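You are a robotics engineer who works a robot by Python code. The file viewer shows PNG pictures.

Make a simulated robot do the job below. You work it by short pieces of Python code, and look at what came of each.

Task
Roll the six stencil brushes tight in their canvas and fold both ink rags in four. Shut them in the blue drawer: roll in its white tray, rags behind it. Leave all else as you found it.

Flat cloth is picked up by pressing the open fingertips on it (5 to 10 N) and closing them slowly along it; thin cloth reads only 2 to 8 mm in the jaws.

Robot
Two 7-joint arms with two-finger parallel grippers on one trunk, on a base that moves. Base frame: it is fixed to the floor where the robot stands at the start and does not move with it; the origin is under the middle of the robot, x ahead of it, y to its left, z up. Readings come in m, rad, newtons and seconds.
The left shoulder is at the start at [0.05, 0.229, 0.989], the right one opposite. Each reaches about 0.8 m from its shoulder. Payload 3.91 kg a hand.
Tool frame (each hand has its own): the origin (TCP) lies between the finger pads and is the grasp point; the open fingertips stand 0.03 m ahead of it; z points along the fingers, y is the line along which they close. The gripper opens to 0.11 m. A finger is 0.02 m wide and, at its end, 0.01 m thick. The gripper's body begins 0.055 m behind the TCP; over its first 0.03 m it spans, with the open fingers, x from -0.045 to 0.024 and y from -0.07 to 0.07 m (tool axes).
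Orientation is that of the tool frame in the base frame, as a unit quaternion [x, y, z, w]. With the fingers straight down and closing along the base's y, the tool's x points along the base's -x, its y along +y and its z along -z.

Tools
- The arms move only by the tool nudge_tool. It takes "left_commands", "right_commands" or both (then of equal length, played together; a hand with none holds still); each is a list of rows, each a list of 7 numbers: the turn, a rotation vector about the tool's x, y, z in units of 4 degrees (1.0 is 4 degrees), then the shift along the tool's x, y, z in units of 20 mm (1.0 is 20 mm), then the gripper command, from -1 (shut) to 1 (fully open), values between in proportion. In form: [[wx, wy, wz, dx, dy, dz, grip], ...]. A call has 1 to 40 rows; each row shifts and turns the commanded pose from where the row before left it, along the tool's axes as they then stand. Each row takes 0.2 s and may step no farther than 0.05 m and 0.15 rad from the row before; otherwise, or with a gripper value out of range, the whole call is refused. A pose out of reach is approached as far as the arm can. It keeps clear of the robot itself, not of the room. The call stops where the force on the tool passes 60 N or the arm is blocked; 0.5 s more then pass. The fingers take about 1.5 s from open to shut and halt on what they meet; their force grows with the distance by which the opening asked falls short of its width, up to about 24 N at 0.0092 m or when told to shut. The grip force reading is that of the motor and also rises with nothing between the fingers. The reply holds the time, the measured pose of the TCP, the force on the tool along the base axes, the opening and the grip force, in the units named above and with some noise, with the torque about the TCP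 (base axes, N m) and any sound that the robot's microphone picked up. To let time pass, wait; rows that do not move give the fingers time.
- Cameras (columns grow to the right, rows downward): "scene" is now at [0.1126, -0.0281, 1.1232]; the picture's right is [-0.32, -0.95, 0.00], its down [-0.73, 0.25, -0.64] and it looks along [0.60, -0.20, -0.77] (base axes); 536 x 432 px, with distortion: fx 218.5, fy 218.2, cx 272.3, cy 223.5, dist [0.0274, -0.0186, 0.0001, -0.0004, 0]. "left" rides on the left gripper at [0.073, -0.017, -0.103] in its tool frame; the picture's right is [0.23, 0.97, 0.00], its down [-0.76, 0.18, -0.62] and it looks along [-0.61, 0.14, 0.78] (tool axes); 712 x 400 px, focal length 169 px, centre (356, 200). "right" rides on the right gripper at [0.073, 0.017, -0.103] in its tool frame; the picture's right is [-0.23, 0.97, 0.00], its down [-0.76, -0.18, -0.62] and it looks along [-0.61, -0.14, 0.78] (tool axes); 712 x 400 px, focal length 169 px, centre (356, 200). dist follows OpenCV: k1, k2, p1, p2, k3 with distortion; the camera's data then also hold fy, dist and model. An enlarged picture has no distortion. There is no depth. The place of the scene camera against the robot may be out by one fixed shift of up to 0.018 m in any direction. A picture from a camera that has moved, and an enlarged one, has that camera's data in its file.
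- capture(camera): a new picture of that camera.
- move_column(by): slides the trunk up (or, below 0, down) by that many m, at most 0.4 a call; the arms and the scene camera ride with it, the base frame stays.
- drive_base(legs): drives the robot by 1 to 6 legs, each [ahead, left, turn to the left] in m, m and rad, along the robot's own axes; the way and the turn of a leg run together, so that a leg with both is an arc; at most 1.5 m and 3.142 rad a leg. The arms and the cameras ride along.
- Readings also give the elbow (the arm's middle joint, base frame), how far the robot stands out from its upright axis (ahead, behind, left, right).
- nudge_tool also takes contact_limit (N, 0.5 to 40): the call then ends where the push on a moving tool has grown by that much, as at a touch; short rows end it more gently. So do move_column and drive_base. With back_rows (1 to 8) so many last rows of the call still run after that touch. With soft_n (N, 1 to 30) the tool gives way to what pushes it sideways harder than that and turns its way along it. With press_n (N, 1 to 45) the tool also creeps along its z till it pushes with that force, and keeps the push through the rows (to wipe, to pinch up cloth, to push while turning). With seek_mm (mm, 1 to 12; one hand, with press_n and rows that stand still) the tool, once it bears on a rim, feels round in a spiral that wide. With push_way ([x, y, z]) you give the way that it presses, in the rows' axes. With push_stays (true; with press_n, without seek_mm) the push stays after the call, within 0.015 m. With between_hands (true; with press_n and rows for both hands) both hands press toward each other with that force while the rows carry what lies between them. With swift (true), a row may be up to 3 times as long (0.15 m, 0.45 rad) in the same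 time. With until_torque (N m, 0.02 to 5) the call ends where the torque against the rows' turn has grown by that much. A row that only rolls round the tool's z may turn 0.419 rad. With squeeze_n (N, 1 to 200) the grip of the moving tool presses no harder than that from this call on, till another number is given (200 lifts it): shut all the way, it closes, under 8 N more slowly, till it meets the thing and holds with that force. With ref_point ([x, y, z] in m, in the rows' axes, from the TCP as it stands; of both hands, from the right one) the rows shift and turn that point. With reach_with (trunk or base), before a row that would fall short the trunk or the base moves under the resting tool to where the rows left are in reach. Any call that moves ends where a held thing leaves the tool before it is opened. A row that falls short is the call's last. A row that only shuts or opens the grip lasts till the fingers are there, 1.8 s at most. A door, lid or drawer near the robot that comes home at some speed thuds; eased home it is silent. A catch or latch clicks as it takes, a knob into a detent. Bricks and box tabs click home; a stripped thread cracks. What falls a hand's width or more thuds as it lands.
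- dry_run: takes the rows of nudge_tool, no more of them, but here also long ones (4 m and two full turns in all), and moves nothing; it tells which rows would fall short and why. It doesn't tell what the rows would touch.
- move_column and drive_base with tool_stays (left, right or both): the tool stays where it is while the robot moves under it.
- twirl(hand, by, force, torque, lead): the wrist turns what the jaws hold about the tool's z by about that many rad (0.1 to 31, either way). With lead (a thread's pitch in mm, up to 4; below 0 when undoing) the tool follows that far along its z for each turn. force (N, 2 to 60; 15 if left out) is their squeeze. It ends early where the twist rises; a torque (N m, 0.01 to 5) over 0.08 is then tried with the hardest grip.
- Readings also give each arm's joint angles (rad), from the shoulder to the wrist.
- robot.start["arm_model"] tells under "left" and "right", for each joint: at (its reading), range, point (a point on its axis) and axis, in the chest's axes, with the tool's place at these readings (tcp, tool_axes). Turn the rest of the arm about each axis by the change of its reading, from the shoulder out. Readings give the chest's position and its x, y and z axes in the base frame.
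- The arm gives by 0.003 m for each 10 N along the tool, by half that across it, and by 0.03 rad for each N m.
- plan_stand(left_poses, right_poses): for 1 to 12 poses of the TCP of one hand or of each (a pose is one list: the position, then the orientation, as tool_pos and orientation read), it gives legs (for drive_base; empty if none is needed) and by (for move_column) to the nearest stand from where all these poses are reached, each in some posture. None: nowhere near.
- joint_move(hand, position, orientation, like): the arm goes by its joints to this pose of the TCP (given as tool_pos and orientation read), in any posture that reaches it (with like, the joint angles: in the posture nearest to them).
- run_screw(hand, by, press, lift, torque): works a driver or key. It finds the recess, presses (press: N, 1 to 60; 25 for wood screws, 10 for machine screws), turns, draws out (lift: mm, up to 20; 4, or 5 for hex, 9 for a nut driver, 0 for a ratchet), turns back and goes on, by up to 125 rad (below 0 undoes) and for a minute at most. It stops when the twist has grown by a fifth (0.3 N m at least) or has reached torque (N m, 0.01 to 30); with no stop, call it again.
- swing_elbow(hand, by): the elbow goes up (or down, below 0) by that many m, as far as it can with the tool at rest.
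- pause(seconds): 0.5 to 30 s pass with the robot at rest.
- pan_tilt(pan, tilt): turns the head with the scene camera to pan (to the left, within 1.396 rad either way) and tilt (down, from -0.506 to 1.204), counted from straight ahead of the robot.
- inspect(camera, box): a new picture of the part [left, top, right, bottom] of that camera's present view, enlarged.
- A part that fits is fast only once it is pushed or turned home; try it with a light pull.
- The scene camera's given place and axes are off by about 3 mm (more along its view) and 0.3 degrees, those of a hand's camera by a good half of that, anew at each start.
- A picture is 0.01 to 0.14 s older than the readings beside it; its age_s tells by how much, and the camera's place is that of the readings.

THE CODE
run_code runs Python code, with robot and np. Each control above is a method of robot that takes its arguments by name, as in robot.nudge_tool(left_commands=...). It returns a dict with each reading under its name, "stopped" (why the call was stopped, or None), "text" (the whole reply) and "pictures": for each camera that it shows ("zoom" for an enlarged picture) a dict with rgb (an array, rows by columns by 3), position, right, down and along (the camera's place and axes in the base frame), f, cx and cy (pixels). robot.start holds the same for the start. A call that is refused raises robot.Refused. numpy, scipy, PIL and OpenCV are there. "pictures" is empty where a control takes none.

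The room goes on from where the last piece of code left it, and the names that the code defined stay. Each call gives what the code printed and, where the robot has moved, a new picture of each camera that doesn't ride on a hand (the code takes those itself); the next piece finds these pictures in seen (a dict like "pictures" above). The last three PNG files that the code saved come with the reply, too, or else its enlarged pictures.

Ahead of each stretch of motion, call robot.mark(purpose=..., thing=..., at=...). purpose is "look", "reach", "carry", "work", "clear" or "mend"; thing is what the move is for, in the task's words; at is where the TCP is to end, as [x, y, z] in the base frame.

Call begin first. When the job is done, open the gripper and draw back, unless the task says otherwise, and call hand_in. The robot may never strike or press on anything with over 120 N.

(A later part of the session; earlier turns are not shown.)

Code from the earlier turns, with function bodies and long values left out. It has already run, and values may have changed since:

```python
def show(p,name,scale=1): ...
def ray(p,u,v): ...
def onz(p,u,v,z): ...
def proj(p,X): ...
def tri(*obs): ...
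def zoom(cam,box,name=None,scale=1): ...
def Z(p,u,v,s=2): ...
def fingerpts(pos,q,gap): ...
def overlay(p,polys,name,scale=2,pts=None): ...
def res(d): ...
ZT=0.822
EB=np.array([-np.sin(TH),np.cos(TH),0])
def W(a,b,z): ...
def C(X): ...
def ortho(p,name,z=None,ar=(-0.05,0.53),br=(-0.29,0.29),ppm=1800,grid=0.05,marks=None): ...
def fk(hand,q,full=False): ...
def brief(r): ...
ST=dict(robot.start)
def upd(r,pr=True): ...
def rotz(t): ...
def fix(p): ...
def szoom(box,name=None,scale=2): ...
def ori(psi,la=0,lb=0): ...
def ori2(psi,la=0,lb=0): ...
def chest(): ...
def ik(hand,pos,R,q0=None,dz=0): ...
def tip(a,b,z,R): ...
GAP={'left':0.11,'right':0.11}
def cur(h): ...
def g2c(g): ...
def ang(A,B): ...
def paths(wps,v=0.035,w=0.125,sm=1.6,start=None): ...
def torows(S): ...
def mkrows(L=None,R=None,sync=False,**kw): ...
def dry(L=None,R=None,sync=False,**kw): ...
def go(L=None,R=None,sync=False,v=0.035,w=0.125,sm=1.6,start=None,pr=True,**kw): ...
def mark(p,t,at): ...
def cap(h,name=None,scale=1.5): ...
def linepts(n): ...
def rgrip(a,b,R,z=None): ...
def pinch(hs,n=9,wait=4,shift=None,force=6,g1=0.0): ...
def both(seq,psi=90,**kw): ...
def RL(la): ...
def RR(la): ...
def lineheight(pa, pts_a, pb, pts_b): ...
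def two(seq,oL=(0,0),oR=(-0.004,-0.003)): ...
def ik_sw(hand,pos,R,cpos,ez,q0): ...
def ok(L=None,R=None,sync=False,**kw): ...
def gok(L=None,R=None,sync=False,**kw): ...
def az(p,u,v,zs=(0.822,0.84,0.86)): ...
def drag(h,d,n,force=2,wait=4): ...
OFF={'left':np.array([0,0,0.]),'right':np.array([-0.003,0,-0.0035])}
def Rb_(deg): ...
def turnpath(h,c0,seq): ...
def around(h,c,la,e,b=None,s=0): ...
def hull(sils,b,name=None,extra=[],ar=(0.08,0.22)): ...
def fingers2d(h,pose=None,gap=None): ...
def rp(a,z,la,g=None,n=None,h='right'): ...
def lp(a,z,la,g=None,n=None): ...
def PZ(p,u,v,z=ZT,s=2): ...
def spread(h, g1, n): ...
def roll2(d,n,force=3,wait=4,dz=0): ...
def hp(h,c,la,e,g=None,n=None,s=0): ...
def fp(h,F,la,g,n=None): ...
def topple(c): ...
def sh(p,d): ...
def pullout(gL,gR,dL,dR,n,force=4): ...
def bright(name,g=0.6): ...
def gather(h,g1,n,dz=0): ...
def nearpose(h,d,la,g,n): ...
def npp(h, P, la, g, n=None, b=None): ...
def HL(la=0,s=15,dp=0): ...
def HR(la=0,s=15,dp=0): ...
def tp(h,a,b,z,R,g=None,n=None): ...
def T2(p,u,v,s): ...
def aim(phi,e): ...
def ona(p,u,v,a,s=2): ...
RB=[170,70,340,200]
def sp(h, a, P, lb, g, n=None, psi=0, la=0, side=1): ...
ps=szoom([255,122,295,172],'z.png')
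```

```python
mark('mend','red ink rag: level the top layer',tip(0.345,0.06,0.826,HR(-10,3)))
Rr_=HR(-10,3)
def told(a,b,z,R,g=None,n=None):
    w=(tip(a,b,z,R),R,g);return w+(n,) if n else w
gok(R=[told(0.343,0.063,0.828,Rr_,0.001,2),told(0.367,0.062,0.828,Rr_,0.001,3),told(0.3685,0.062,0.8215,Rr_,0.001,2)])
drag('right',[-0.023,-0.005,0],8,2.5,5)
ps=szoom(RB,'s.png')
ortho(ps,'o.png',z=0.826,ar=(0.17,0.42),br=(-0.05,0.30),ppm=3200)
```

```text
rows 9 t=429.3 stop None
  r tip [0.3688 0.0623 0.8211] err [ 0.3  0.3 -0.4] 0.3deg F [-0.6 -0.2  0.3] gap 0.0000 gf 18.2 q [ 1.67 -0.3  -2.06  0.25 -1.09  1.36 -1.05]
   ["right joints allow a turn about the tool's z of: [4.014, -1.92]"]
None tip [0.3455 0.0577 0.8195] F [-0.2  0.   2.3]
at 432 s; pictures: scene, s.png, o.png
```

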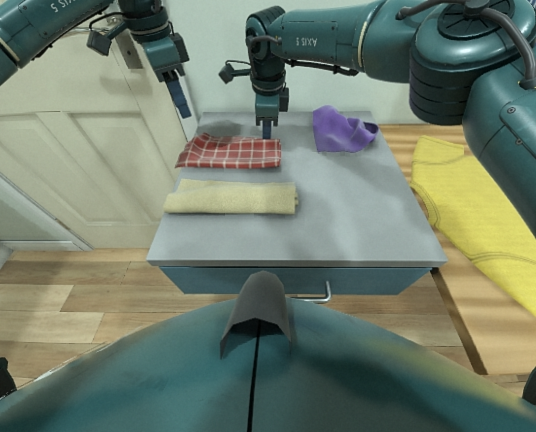

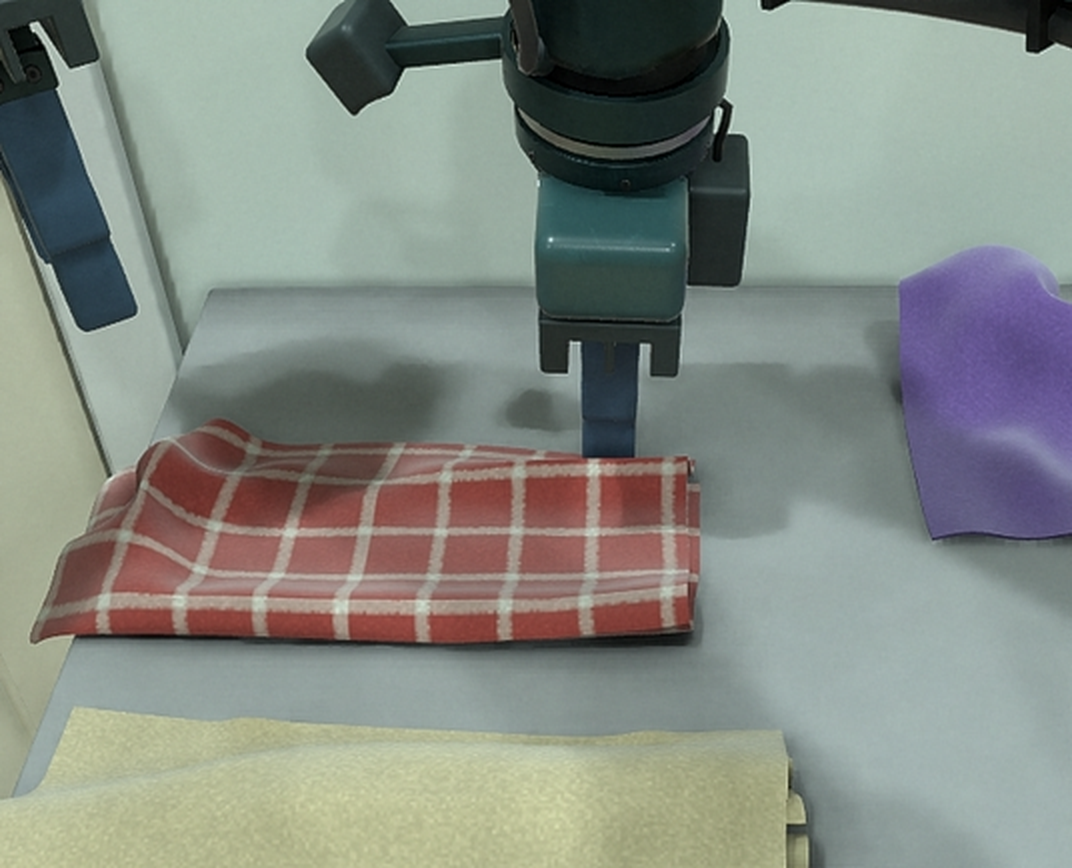

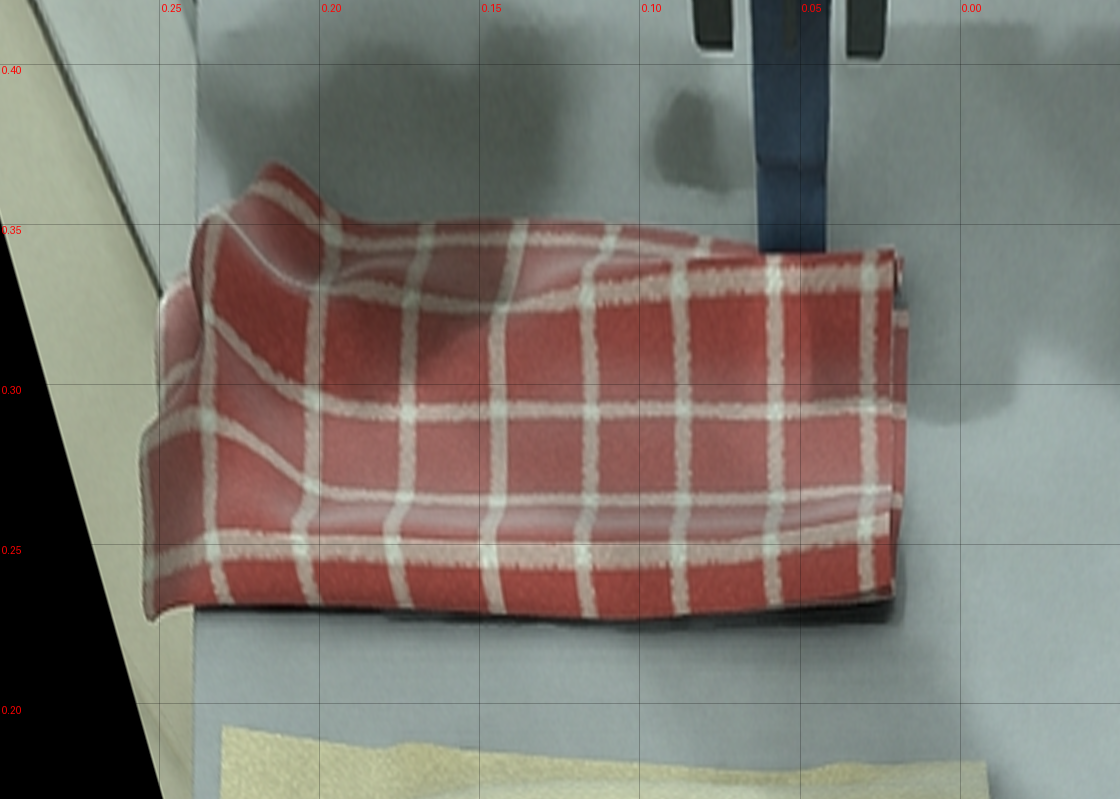

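```python
mark('mend','red ink rag: smooth the top layer again',tip(0.362,0.065,0.822,HR(-10,3)))
drag('right',[0.017,0.010,0],6,2,1)
mark('reach','red ink rag: left end',W(0.28,0.27,0.81))
Rw=[tp('right',0.362,0.06,0.85,Rr_,0.001,2),tp('right',0.33,0.0,0.90,HR(-10,12),0.01,4),tp('right',0.27,-0.09,0.93,HR(-5,15),0.03,8)]
Lw=[tp('left',0.315,0.24,0.915,ori2(100,-4,8),0.04,2),tp('left',0.30,0.27,0.90,ori2(60,-2,22),0.045,5),sp('left',0.275,(0.295,0.83),44,0.045,8,psi=0)]
gok(L=Lw,R=Rw,sync=True)
ps=szoom(RB,'s.png');pl=cap('left','l.png',2);cap('right','r.png',2)
```

```text
None tip [0.3626 0.0671 0.8192] F [-0.9 -0.6  1.4]
rows 19 t=438.3 stop None
  l tip [0.2757 0.2782 0.8452] err [ 0.7 -0.6 -0.4] 0.2deg F [ 0.3 -0.5 -0.2] gap 0.0443 gf 0.1 q [ 1.27  0.83 -1.06  1.16 -1.14  1.52  0.29]
  r tip [ 0.2668 -0.0902  0.9255] err [-0.1 -0.3 -1. ] 0.2deg F [-0.7  0.   0.2] gap 0.0294 gf 0.2 q [ 2.06  0.55 -1.96  1.38 -1.    1.3  -0.87]
   ["left joints allow a turn about the tool's z of: [3.316, -2.793]", "right joints allow a turn about the tool's z of: [4.189, -2.094]"]
at 438 s; pictures: scene, s.png, l.png, r.png
```

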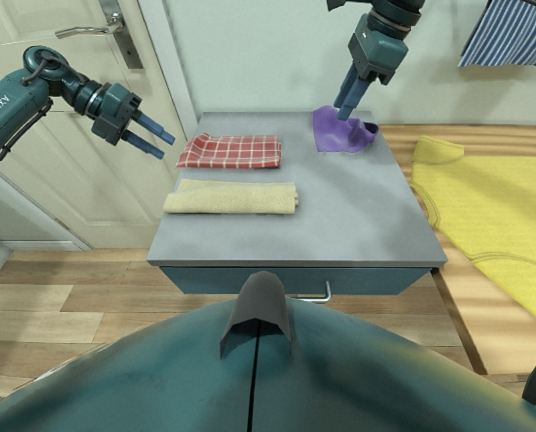

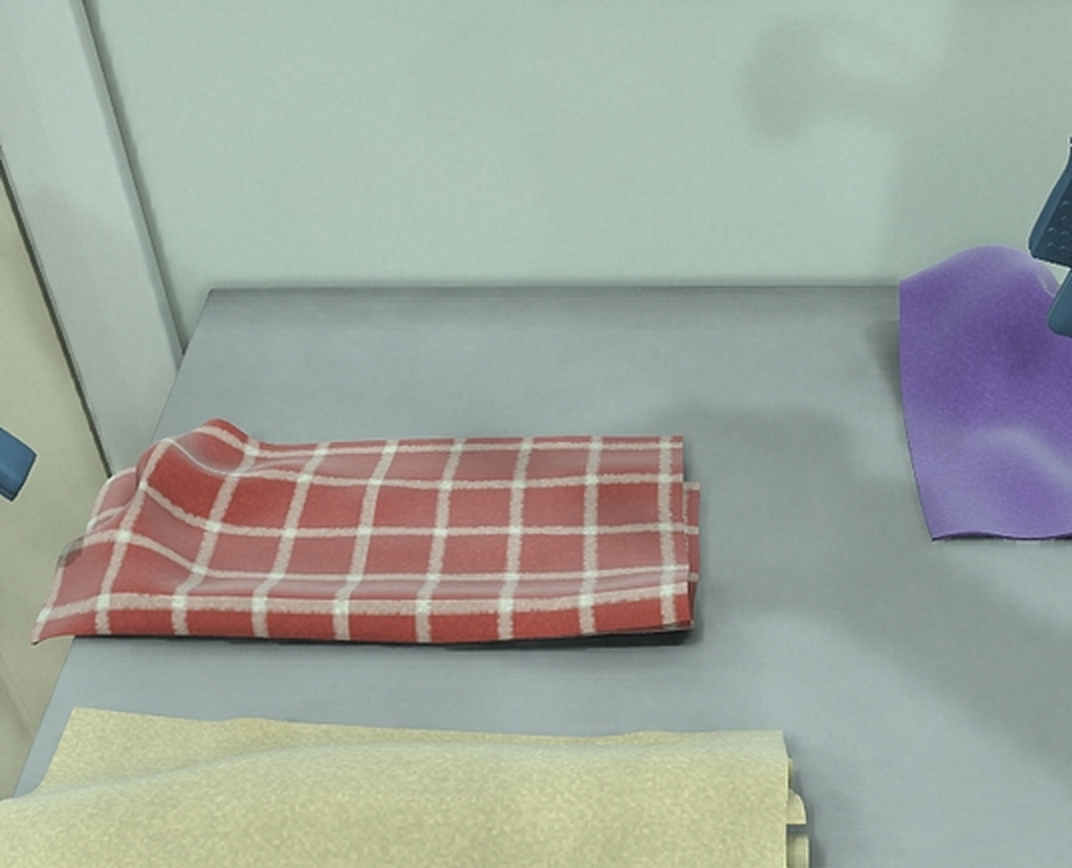

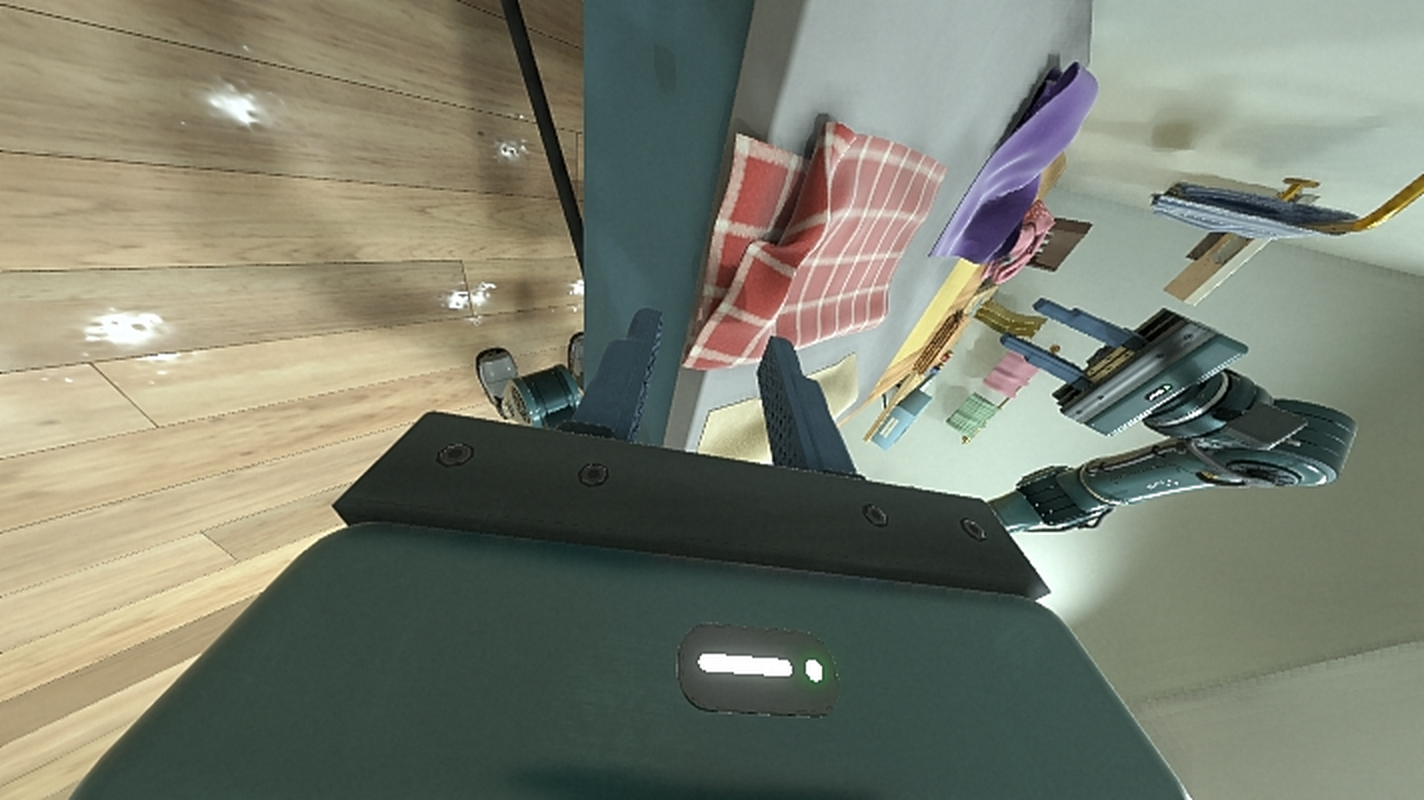

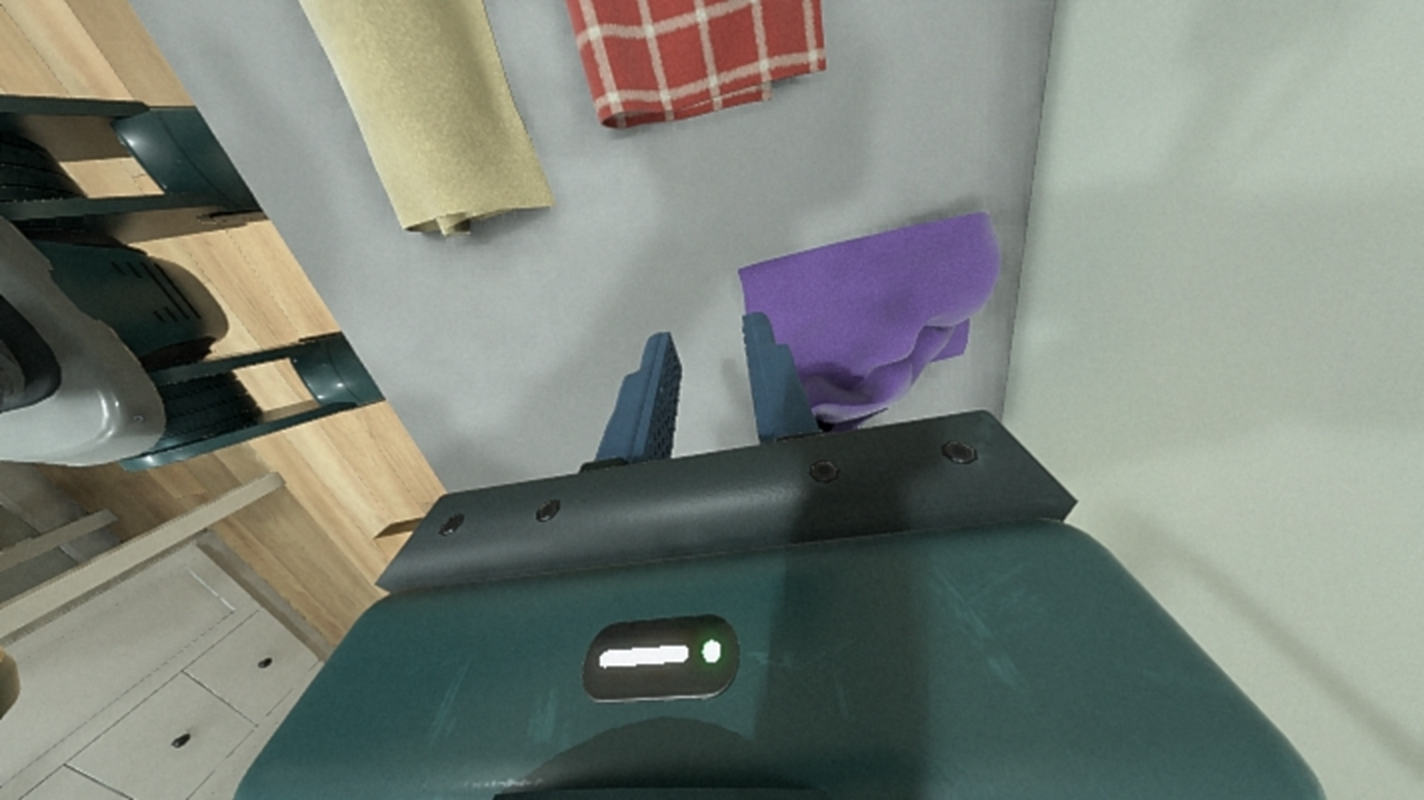

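```python
pl2=zoom('left',[325,50,455,200],'l.png',2)
p2=szoom([168,120,228,172],'z.png')
for nm,uv,z in [('edge top',(806,4),ZT),('edge top',(703,372),ZT),('edge top',(688,445),ZT)]:
    print(nm,PZ(pl,*uv,z).round(4))
for nm,a,b in [('fold corner',(33,642),(684,366)),('bottom far corner',(108,478),(738,134)),('raised',(66,543),(752,241)),('ridge end',(217,420),(835,122))]:
    X=tri(Z(ps,*a),Z(pl,*b));print(nm,C(X[0]).round(3),np.round(X[1],4))
print([PZ(ps,*uv,0.824).round(3).tolist() for uv in [(699,483),(683,436),(692,630)]])
```

```text
edge top [0.387  0.2469 0.822 ]
edge top [0.2369 0.2519 0.822 ]
edge top [0.1708 0.2481 0.822 ]
fold corner [0.24  0.261 0.815] [0.0006 0.0006]
bottom far corner [0.348 0.258 0.813] [0.0014 0.0014]
raised [0.306 0.256 0.822] [0.0121 0.0121]
ridge end [0.363 0.213 0.828] [0.0006 0.0006]
[[0.326, 0.016, 0.824], [0.359, 0.022, 0.824], [0.236, 0.021, 0.824]]
at 438 s; pictures: l.png, z.png
```

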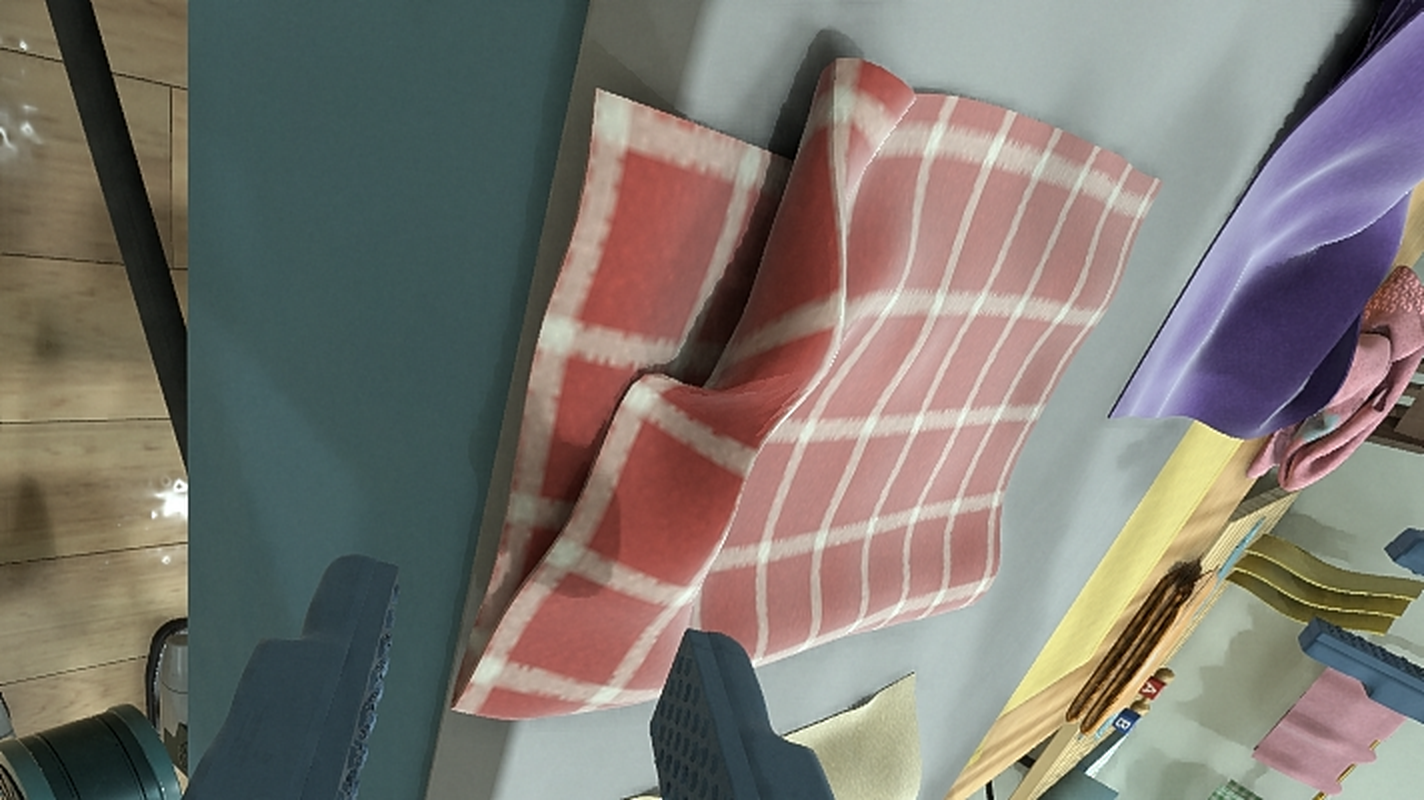

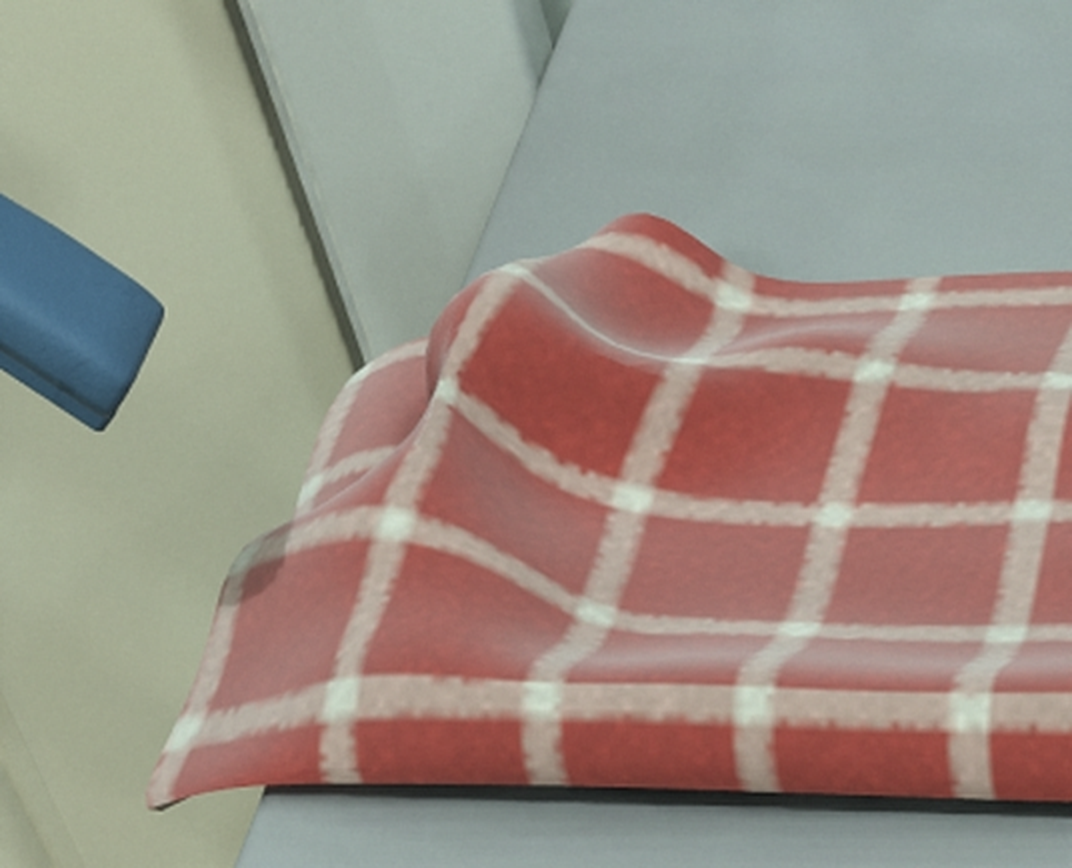

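```python
A1=0.281
mark('reach','red ink rag: left end',W(A1,0.24,0.84))
seq=[((0.280,0.800),0.07,3),((0.2545,0.796),0.07,3),((0.2535,0.820),0.06,3),((0.251,0.837),0.04,3),((0.234,0.838),0.026,3)]
gok(L=[sp('left',A1,P,46,g,n) for P,g,n in seq])
zoom('left',[310,50,450,210],'l.png',2);szoom([168,110,238,172],'z.png')
```

```text
rows 17 t=442.2 stop None
  l tip [0.2811 0.2249 0.8476] err [ 0.1 -0.1  0.2] 0.3deg F [-0.2 -0.1  0.2] gap 0.0273 gf 0.1 q [ 1.26  0.76 -1.06  1.2  -1.14  1.45  0.38]
   ["left joints allow a turn about the tool's z of: [3.316, -2.793]"]
at 442 s; pictures: scene, l.png, z.png
```

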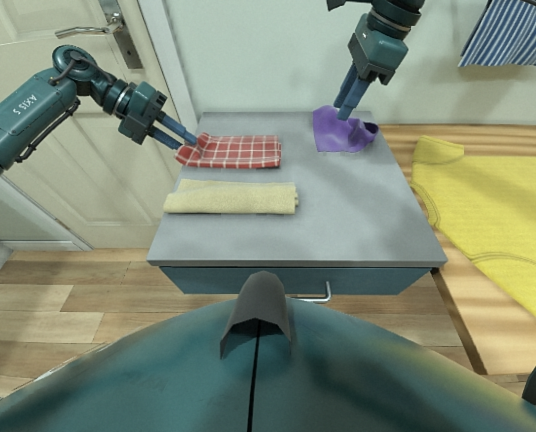

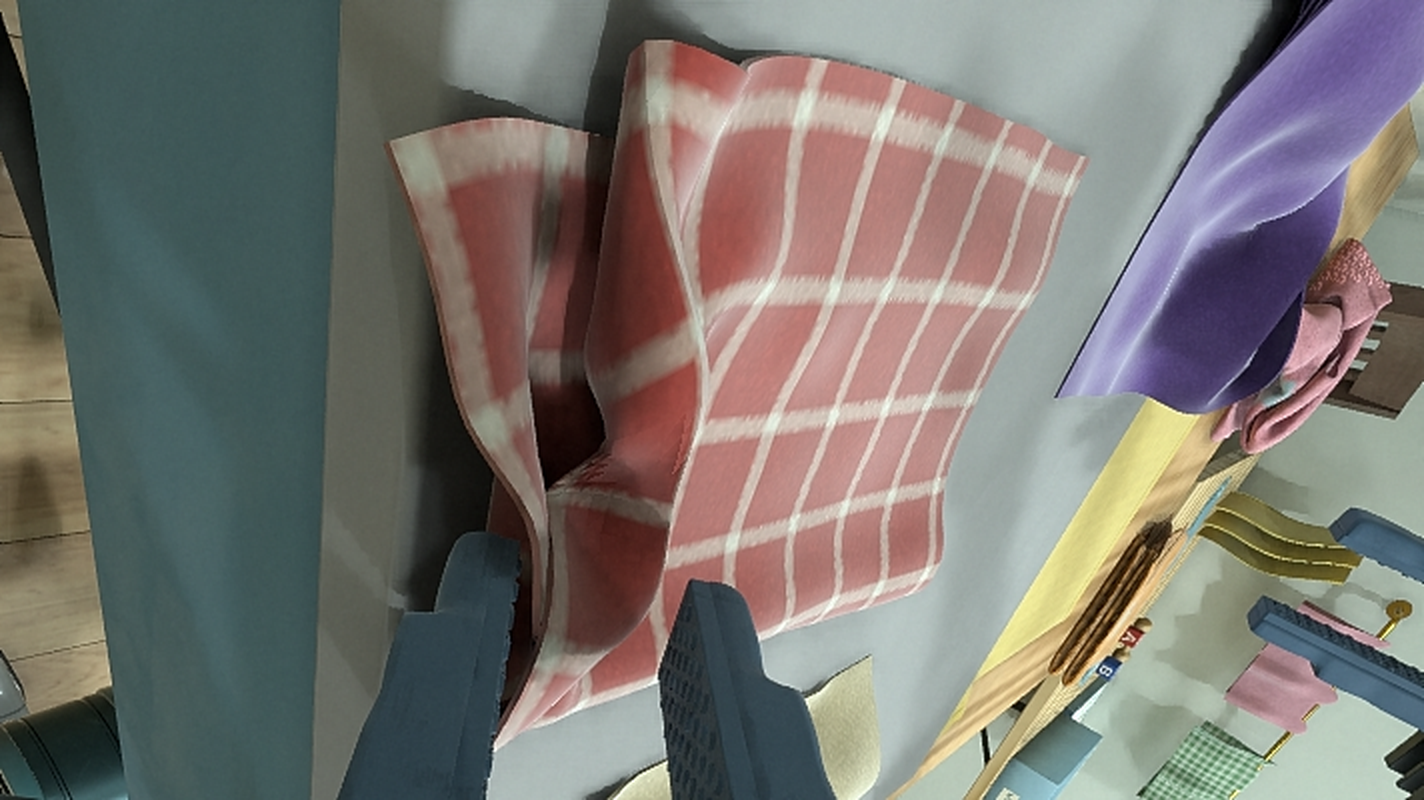

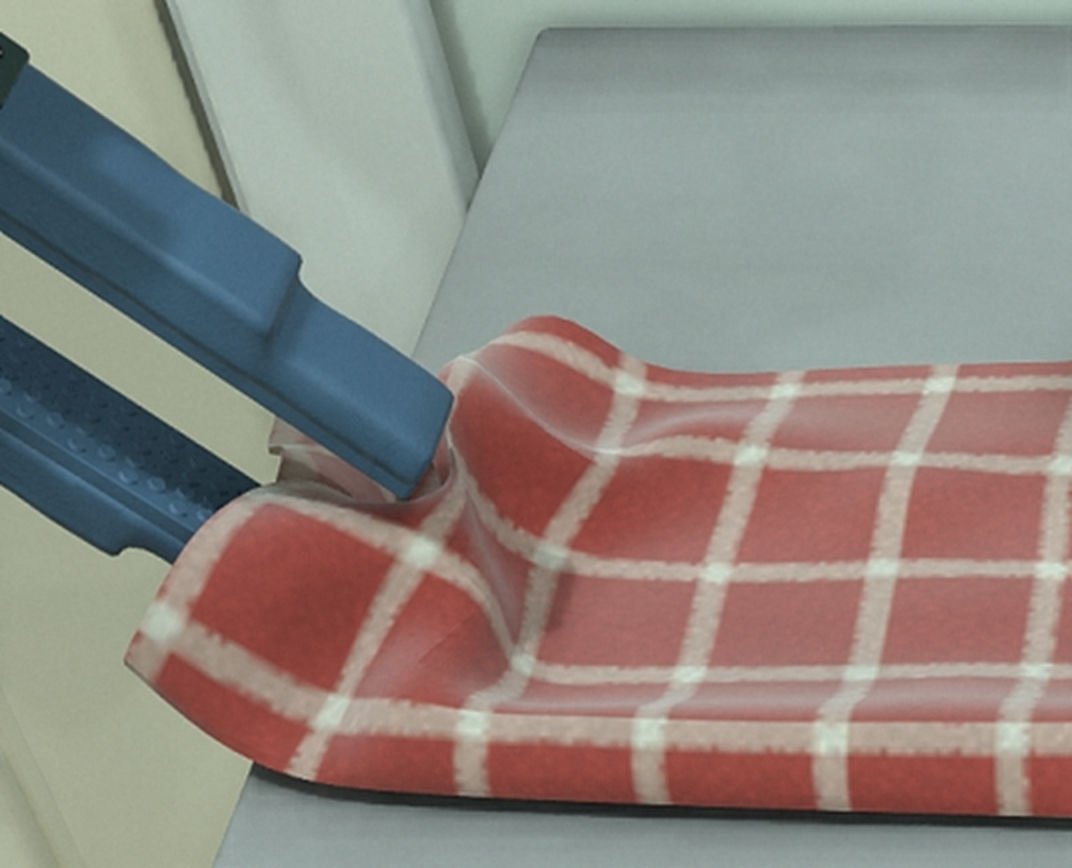

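```python
gok(L=[sp('left',A1,(0.230,0.838),46,0.0,6)])
mark('work','red ink rag: fold it in four',W(A1,0.14,0.92))
seq=[((0.215,0.880),38,3),((0.182,0.912),25,3),((0.142,0.922),10,3)]
gok(L=[sp('left',A1,P,lb,0.0,n) for P,lb,n in seq])
szoom(RB,'s.png');cap('left','l.png',2);cap('right','r.png',2)
```

```text
rows 8 t=448.7 stop None
  l tip [0.2809 0.2301 0.8383] err [0.  0.1 0.3] 0.2deg F [-0.  -0.2  0.2] gap 0.0034 gf 3.2 q [ 1.24  0.76 -1.06  1.19 -1.14  1.45  0.36]
   ["left joints allow a turn about the tool's z of: [3.316, -2.793]"]
rows 11 t=451.4 stop None
  l tip [0.2817 0.142  0.9217] err [ 0.7 -0.2 -0.2] 0.5deg F [ 0.1 -0.2  0.1] gap 0.0034 gf 3.4 q [ 1.67  0.37 -1.32  1.13 -1.48  1.75  0.8 ]
   ["left joints allow a turn about the tool's z of: [3.665, -2.094]"]
at 452 s; pictures: scene, s.png, l.png, r.png
```

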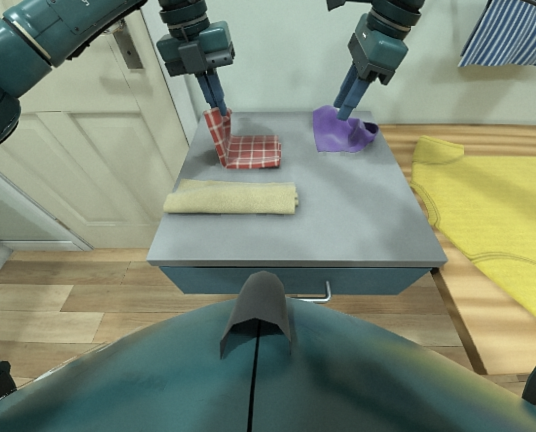

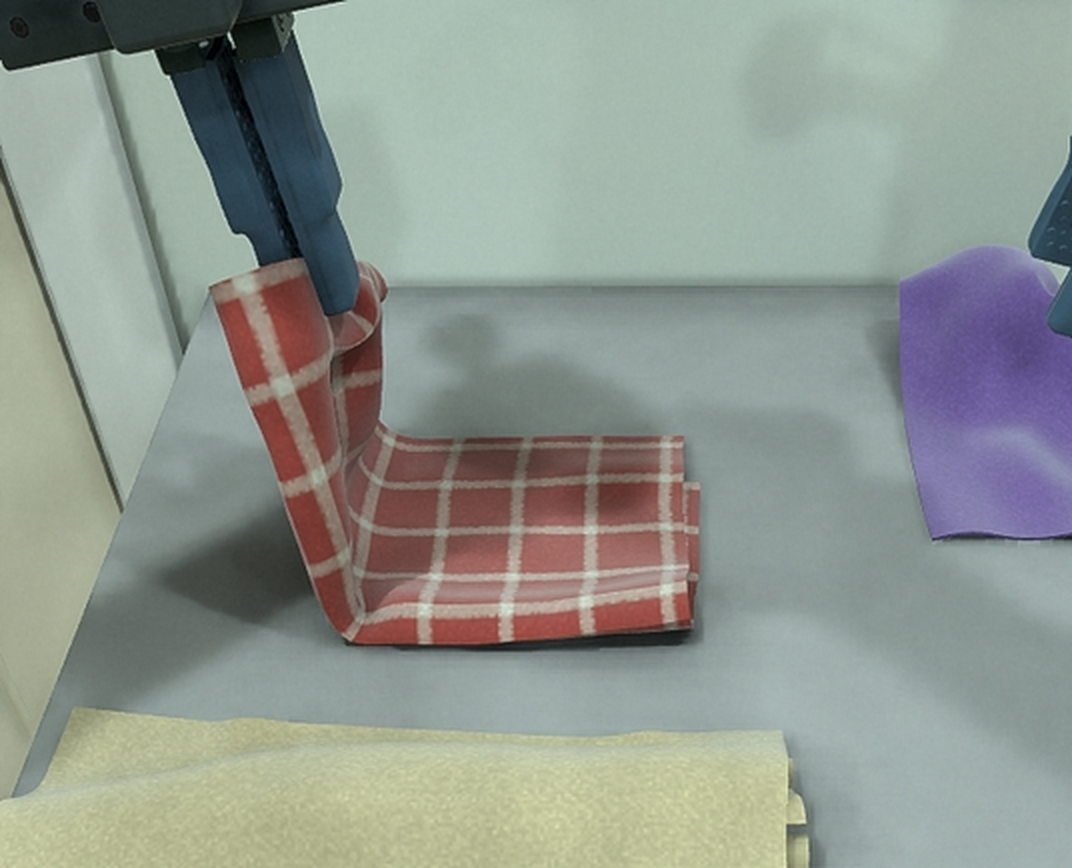

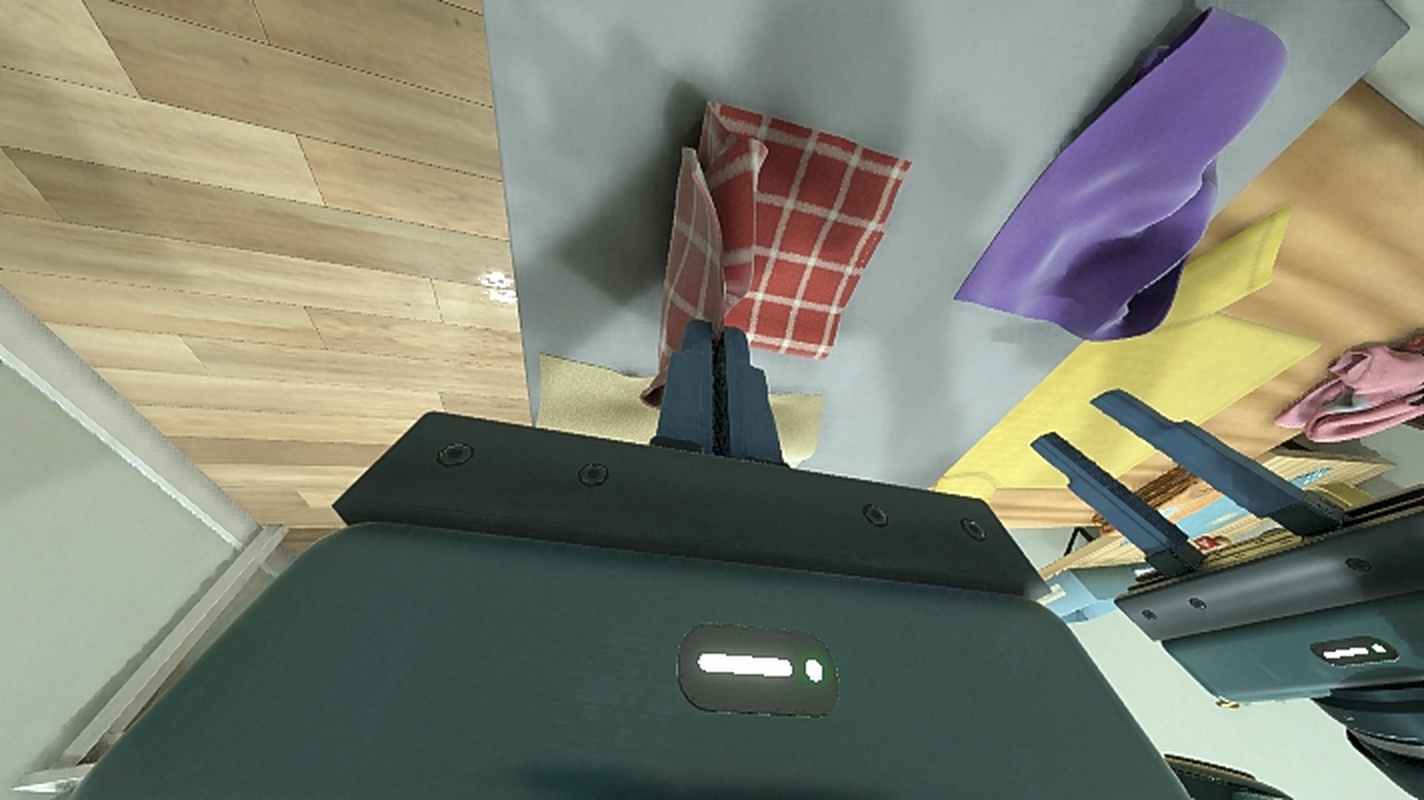

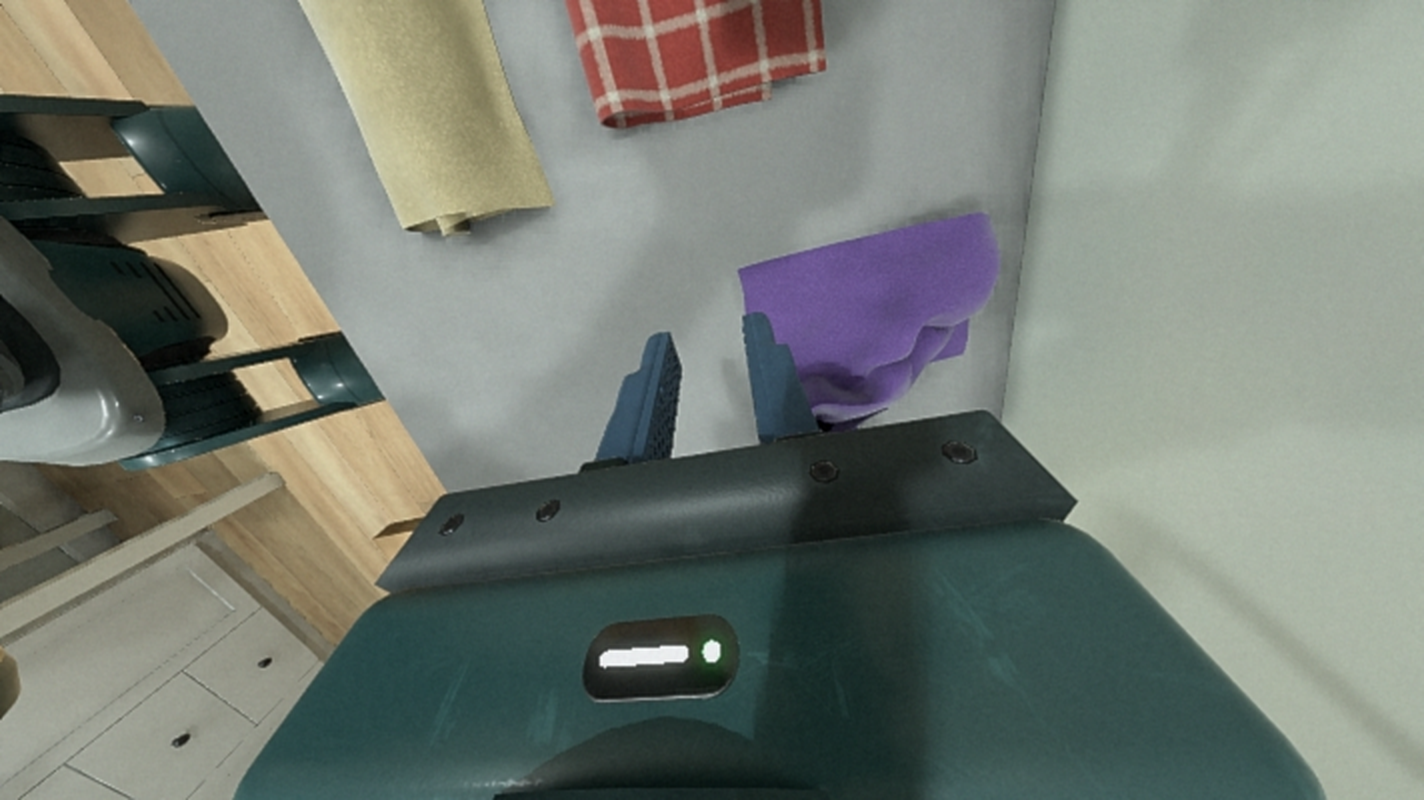

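```python
z=szoom(RB,'a.png',2)
pl=cap('left','b.png',1.5)
pr_=cap('right','c.png',1.5)
for h in('left','right'):
    p,Rm=cur(h);print(h,C(p+0.03*Rm[:,2]),GAP[h],ST[h+'_finger_gap'])
```

```text
left [0.2817 0.142  0.9217] 0.0 0.0034
right [ 0.267  -0.0898  0.9259] 0.03 0.0294
at 452 s; pictures: a.png, b.png, c.png
```

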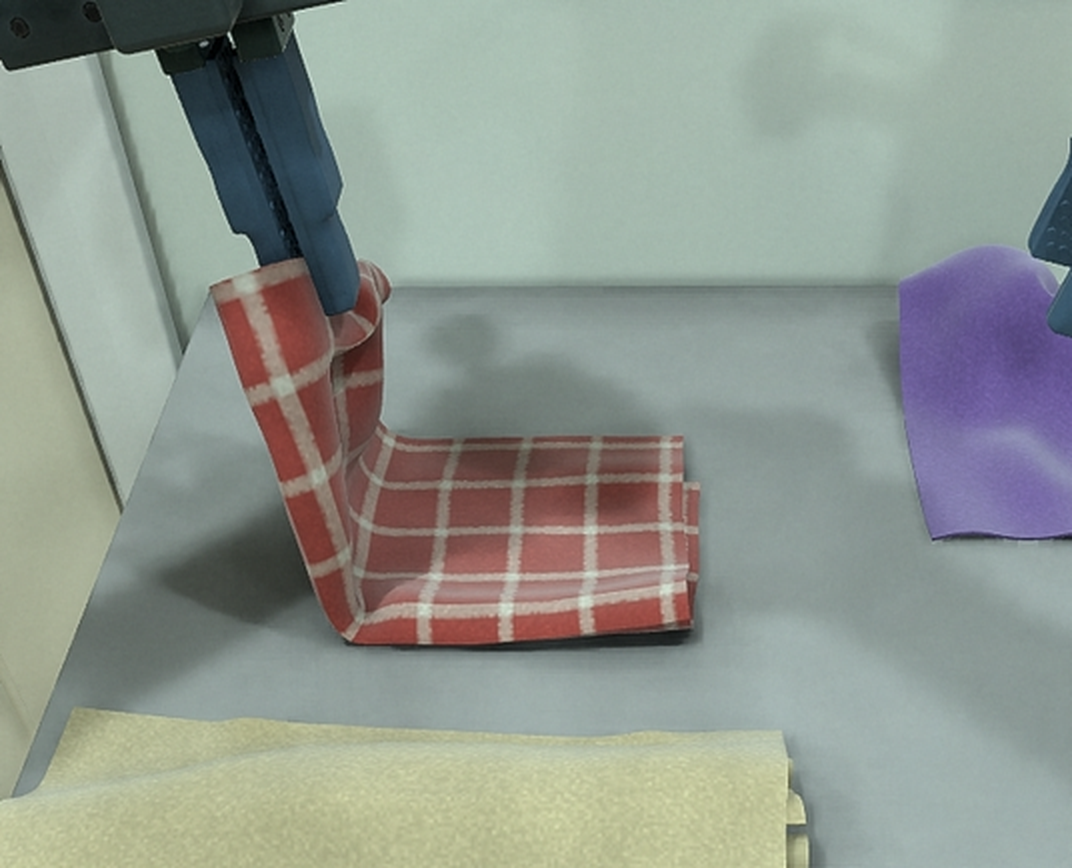

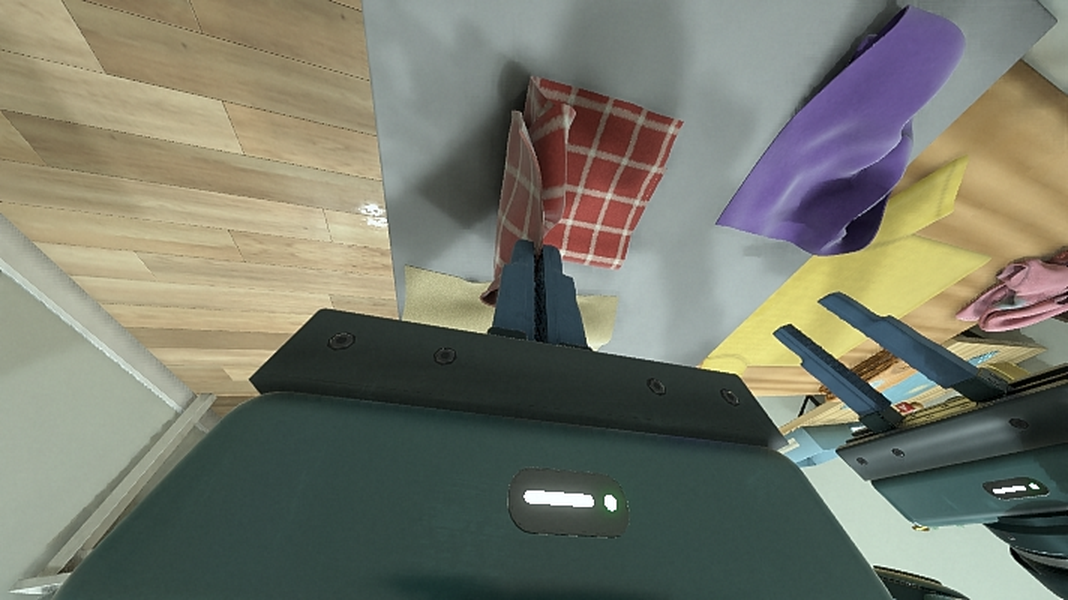

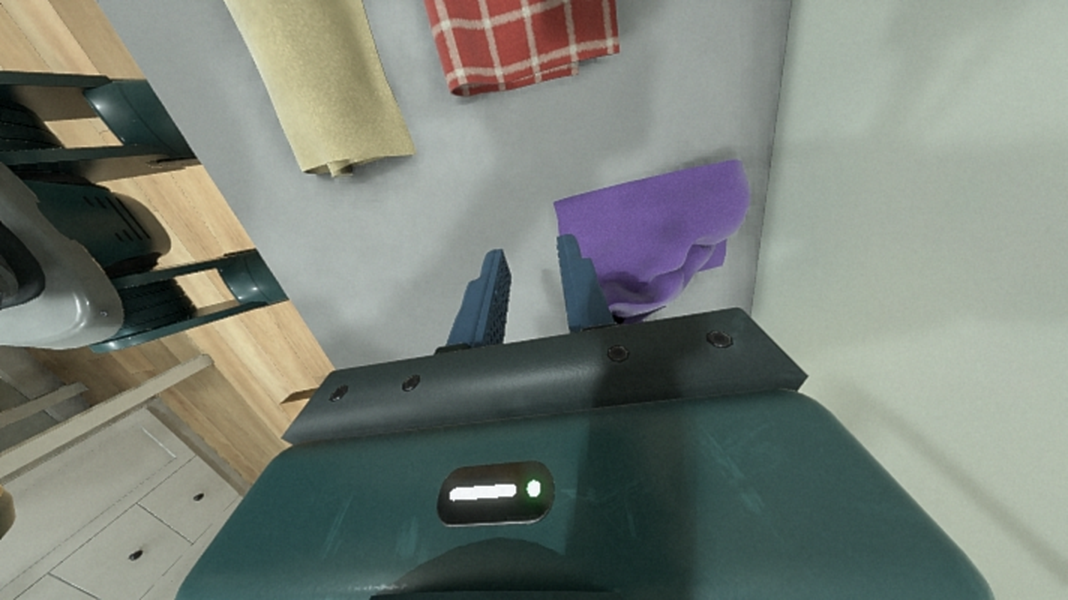

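```python
z1=zoom('left',[310,40,470,210],'a.png',1)
z2=szoom([195,100,250,175],'b.png',2)
print(z1['rgb'].shape,z2['rgb'].shape)
```

```text
(400, 712, 3) (434, 536, 3)
at 452 s; pictures: a.png, b.png
```

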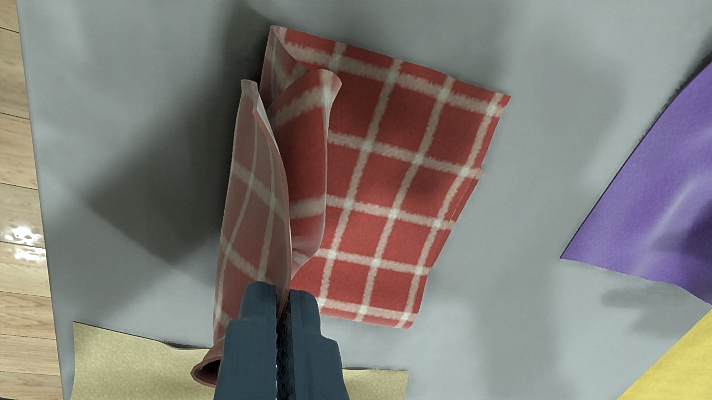

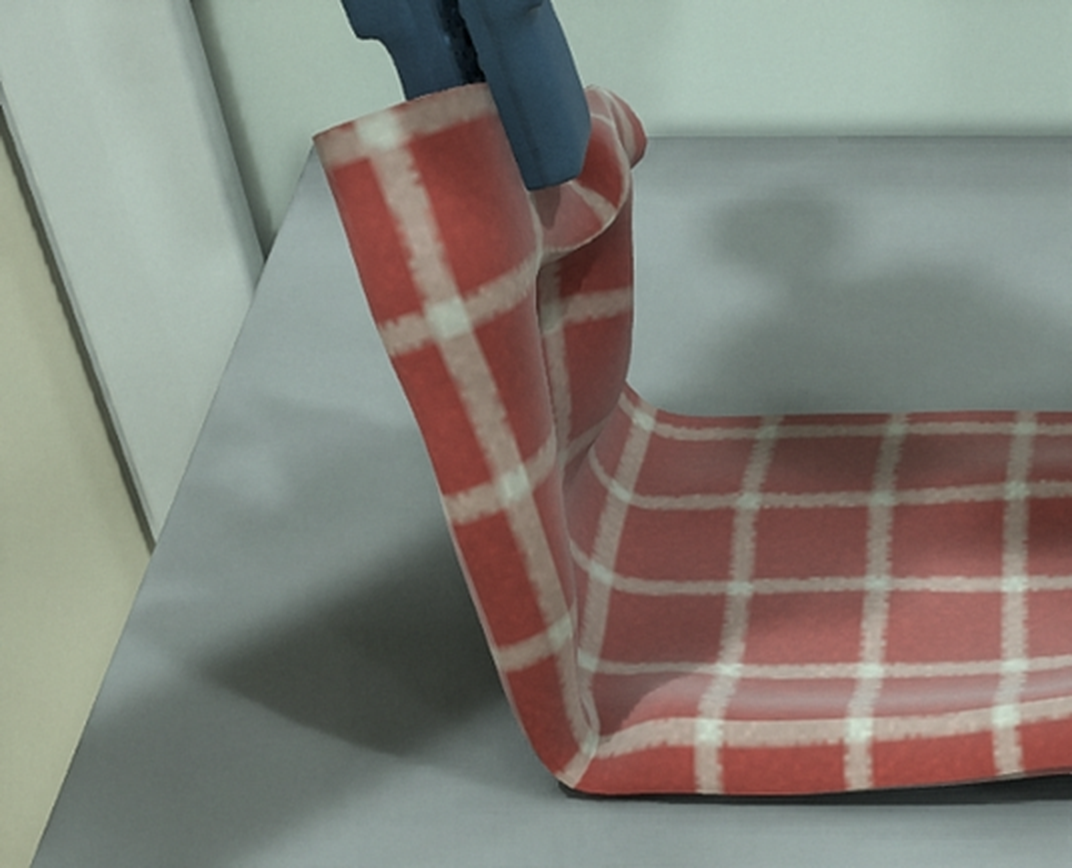

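```python
A1=0.281
Lp=[sp('left',A1,(0.122,0.913),5,0.0),sp('left',A1,(0.092,0.890),-2,0.0),sp('left',A1,(0.070,0.864),-7,0.0)]
Rp=[tp('right',0.21,-0.20,0.96,aim(70,45),0.03)]
print(ik('right',Rp[0][0],Rp[0][1])[:2])
print(ok(Lp,Rp,sync=True))
mark('work','red rag, second fold',sp('left',A1,(0.045,0.838),-10,0.0)[0])
gok(Lp,Rp,sync=True,v=0.018)
z=szoom(RB,'a.png',2)
pl=zoom('left',[270,40,510,210],'b.png',1.5)
pr_=cap('right','c.png',1.5)
```

```text
(array([ 2.0907,  1.2099, -1.9122,  1.7283, -0.8245,  1.1101, -0.8194]), np.float64(1.3643318956002797e-07))
Traceback (most recent call last):
  File "code50", line 2, in ok
    rows,S=mkrows(L,R,sync,**{k:x for k,x in kw.items() if k in('v','w','sm','start')})
           ~~~~~~^^^^^^^^^^^^^^^^^^^^^^^^^^^^^^^^^^^^^^^^^^^^^^^^^^^^^^^^^^^^^^^^^^^^^^
  File "code13", line 39, in mkrows
    S=paths(w,**kw) if sync else {h:paths({h:x},**kw)[h] for h,x in w.items()}
      ~~~~~^^^^^^^^
  File "code13", line 19, in paths
    T.append(T[-1]+max(max(np.linalg.norm(L[i][0]-L[i-1][0])/v,ang(L[i][1],L[i-1][1])/w,L[i][3] or 0,0.05) for L in P.values()))
                   ~~~^^^^^^^^^^^^^^^^^^^^^^^^^^^^^^^^^^^^^^^^^^^^^^^^^^^^^^^^^^^^^^^^^^^^^^^^^^^^^^^^^^^^^^^^^^^^^^^^^^^^^^^^^
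  File "code13", line 19, in <genexpr>
    T.append(T[-1]+max(max(np.linalg.norm(L[i][0]-L[i-1][0])/v,ang(L[i][1],L[i-1][1])/w,L[i][3] or 0,0.05) for L in P.values()))
                                          ~^^^
IndexError: list index out of range
at 452 s; pictures: none, as the robot has not moved
```

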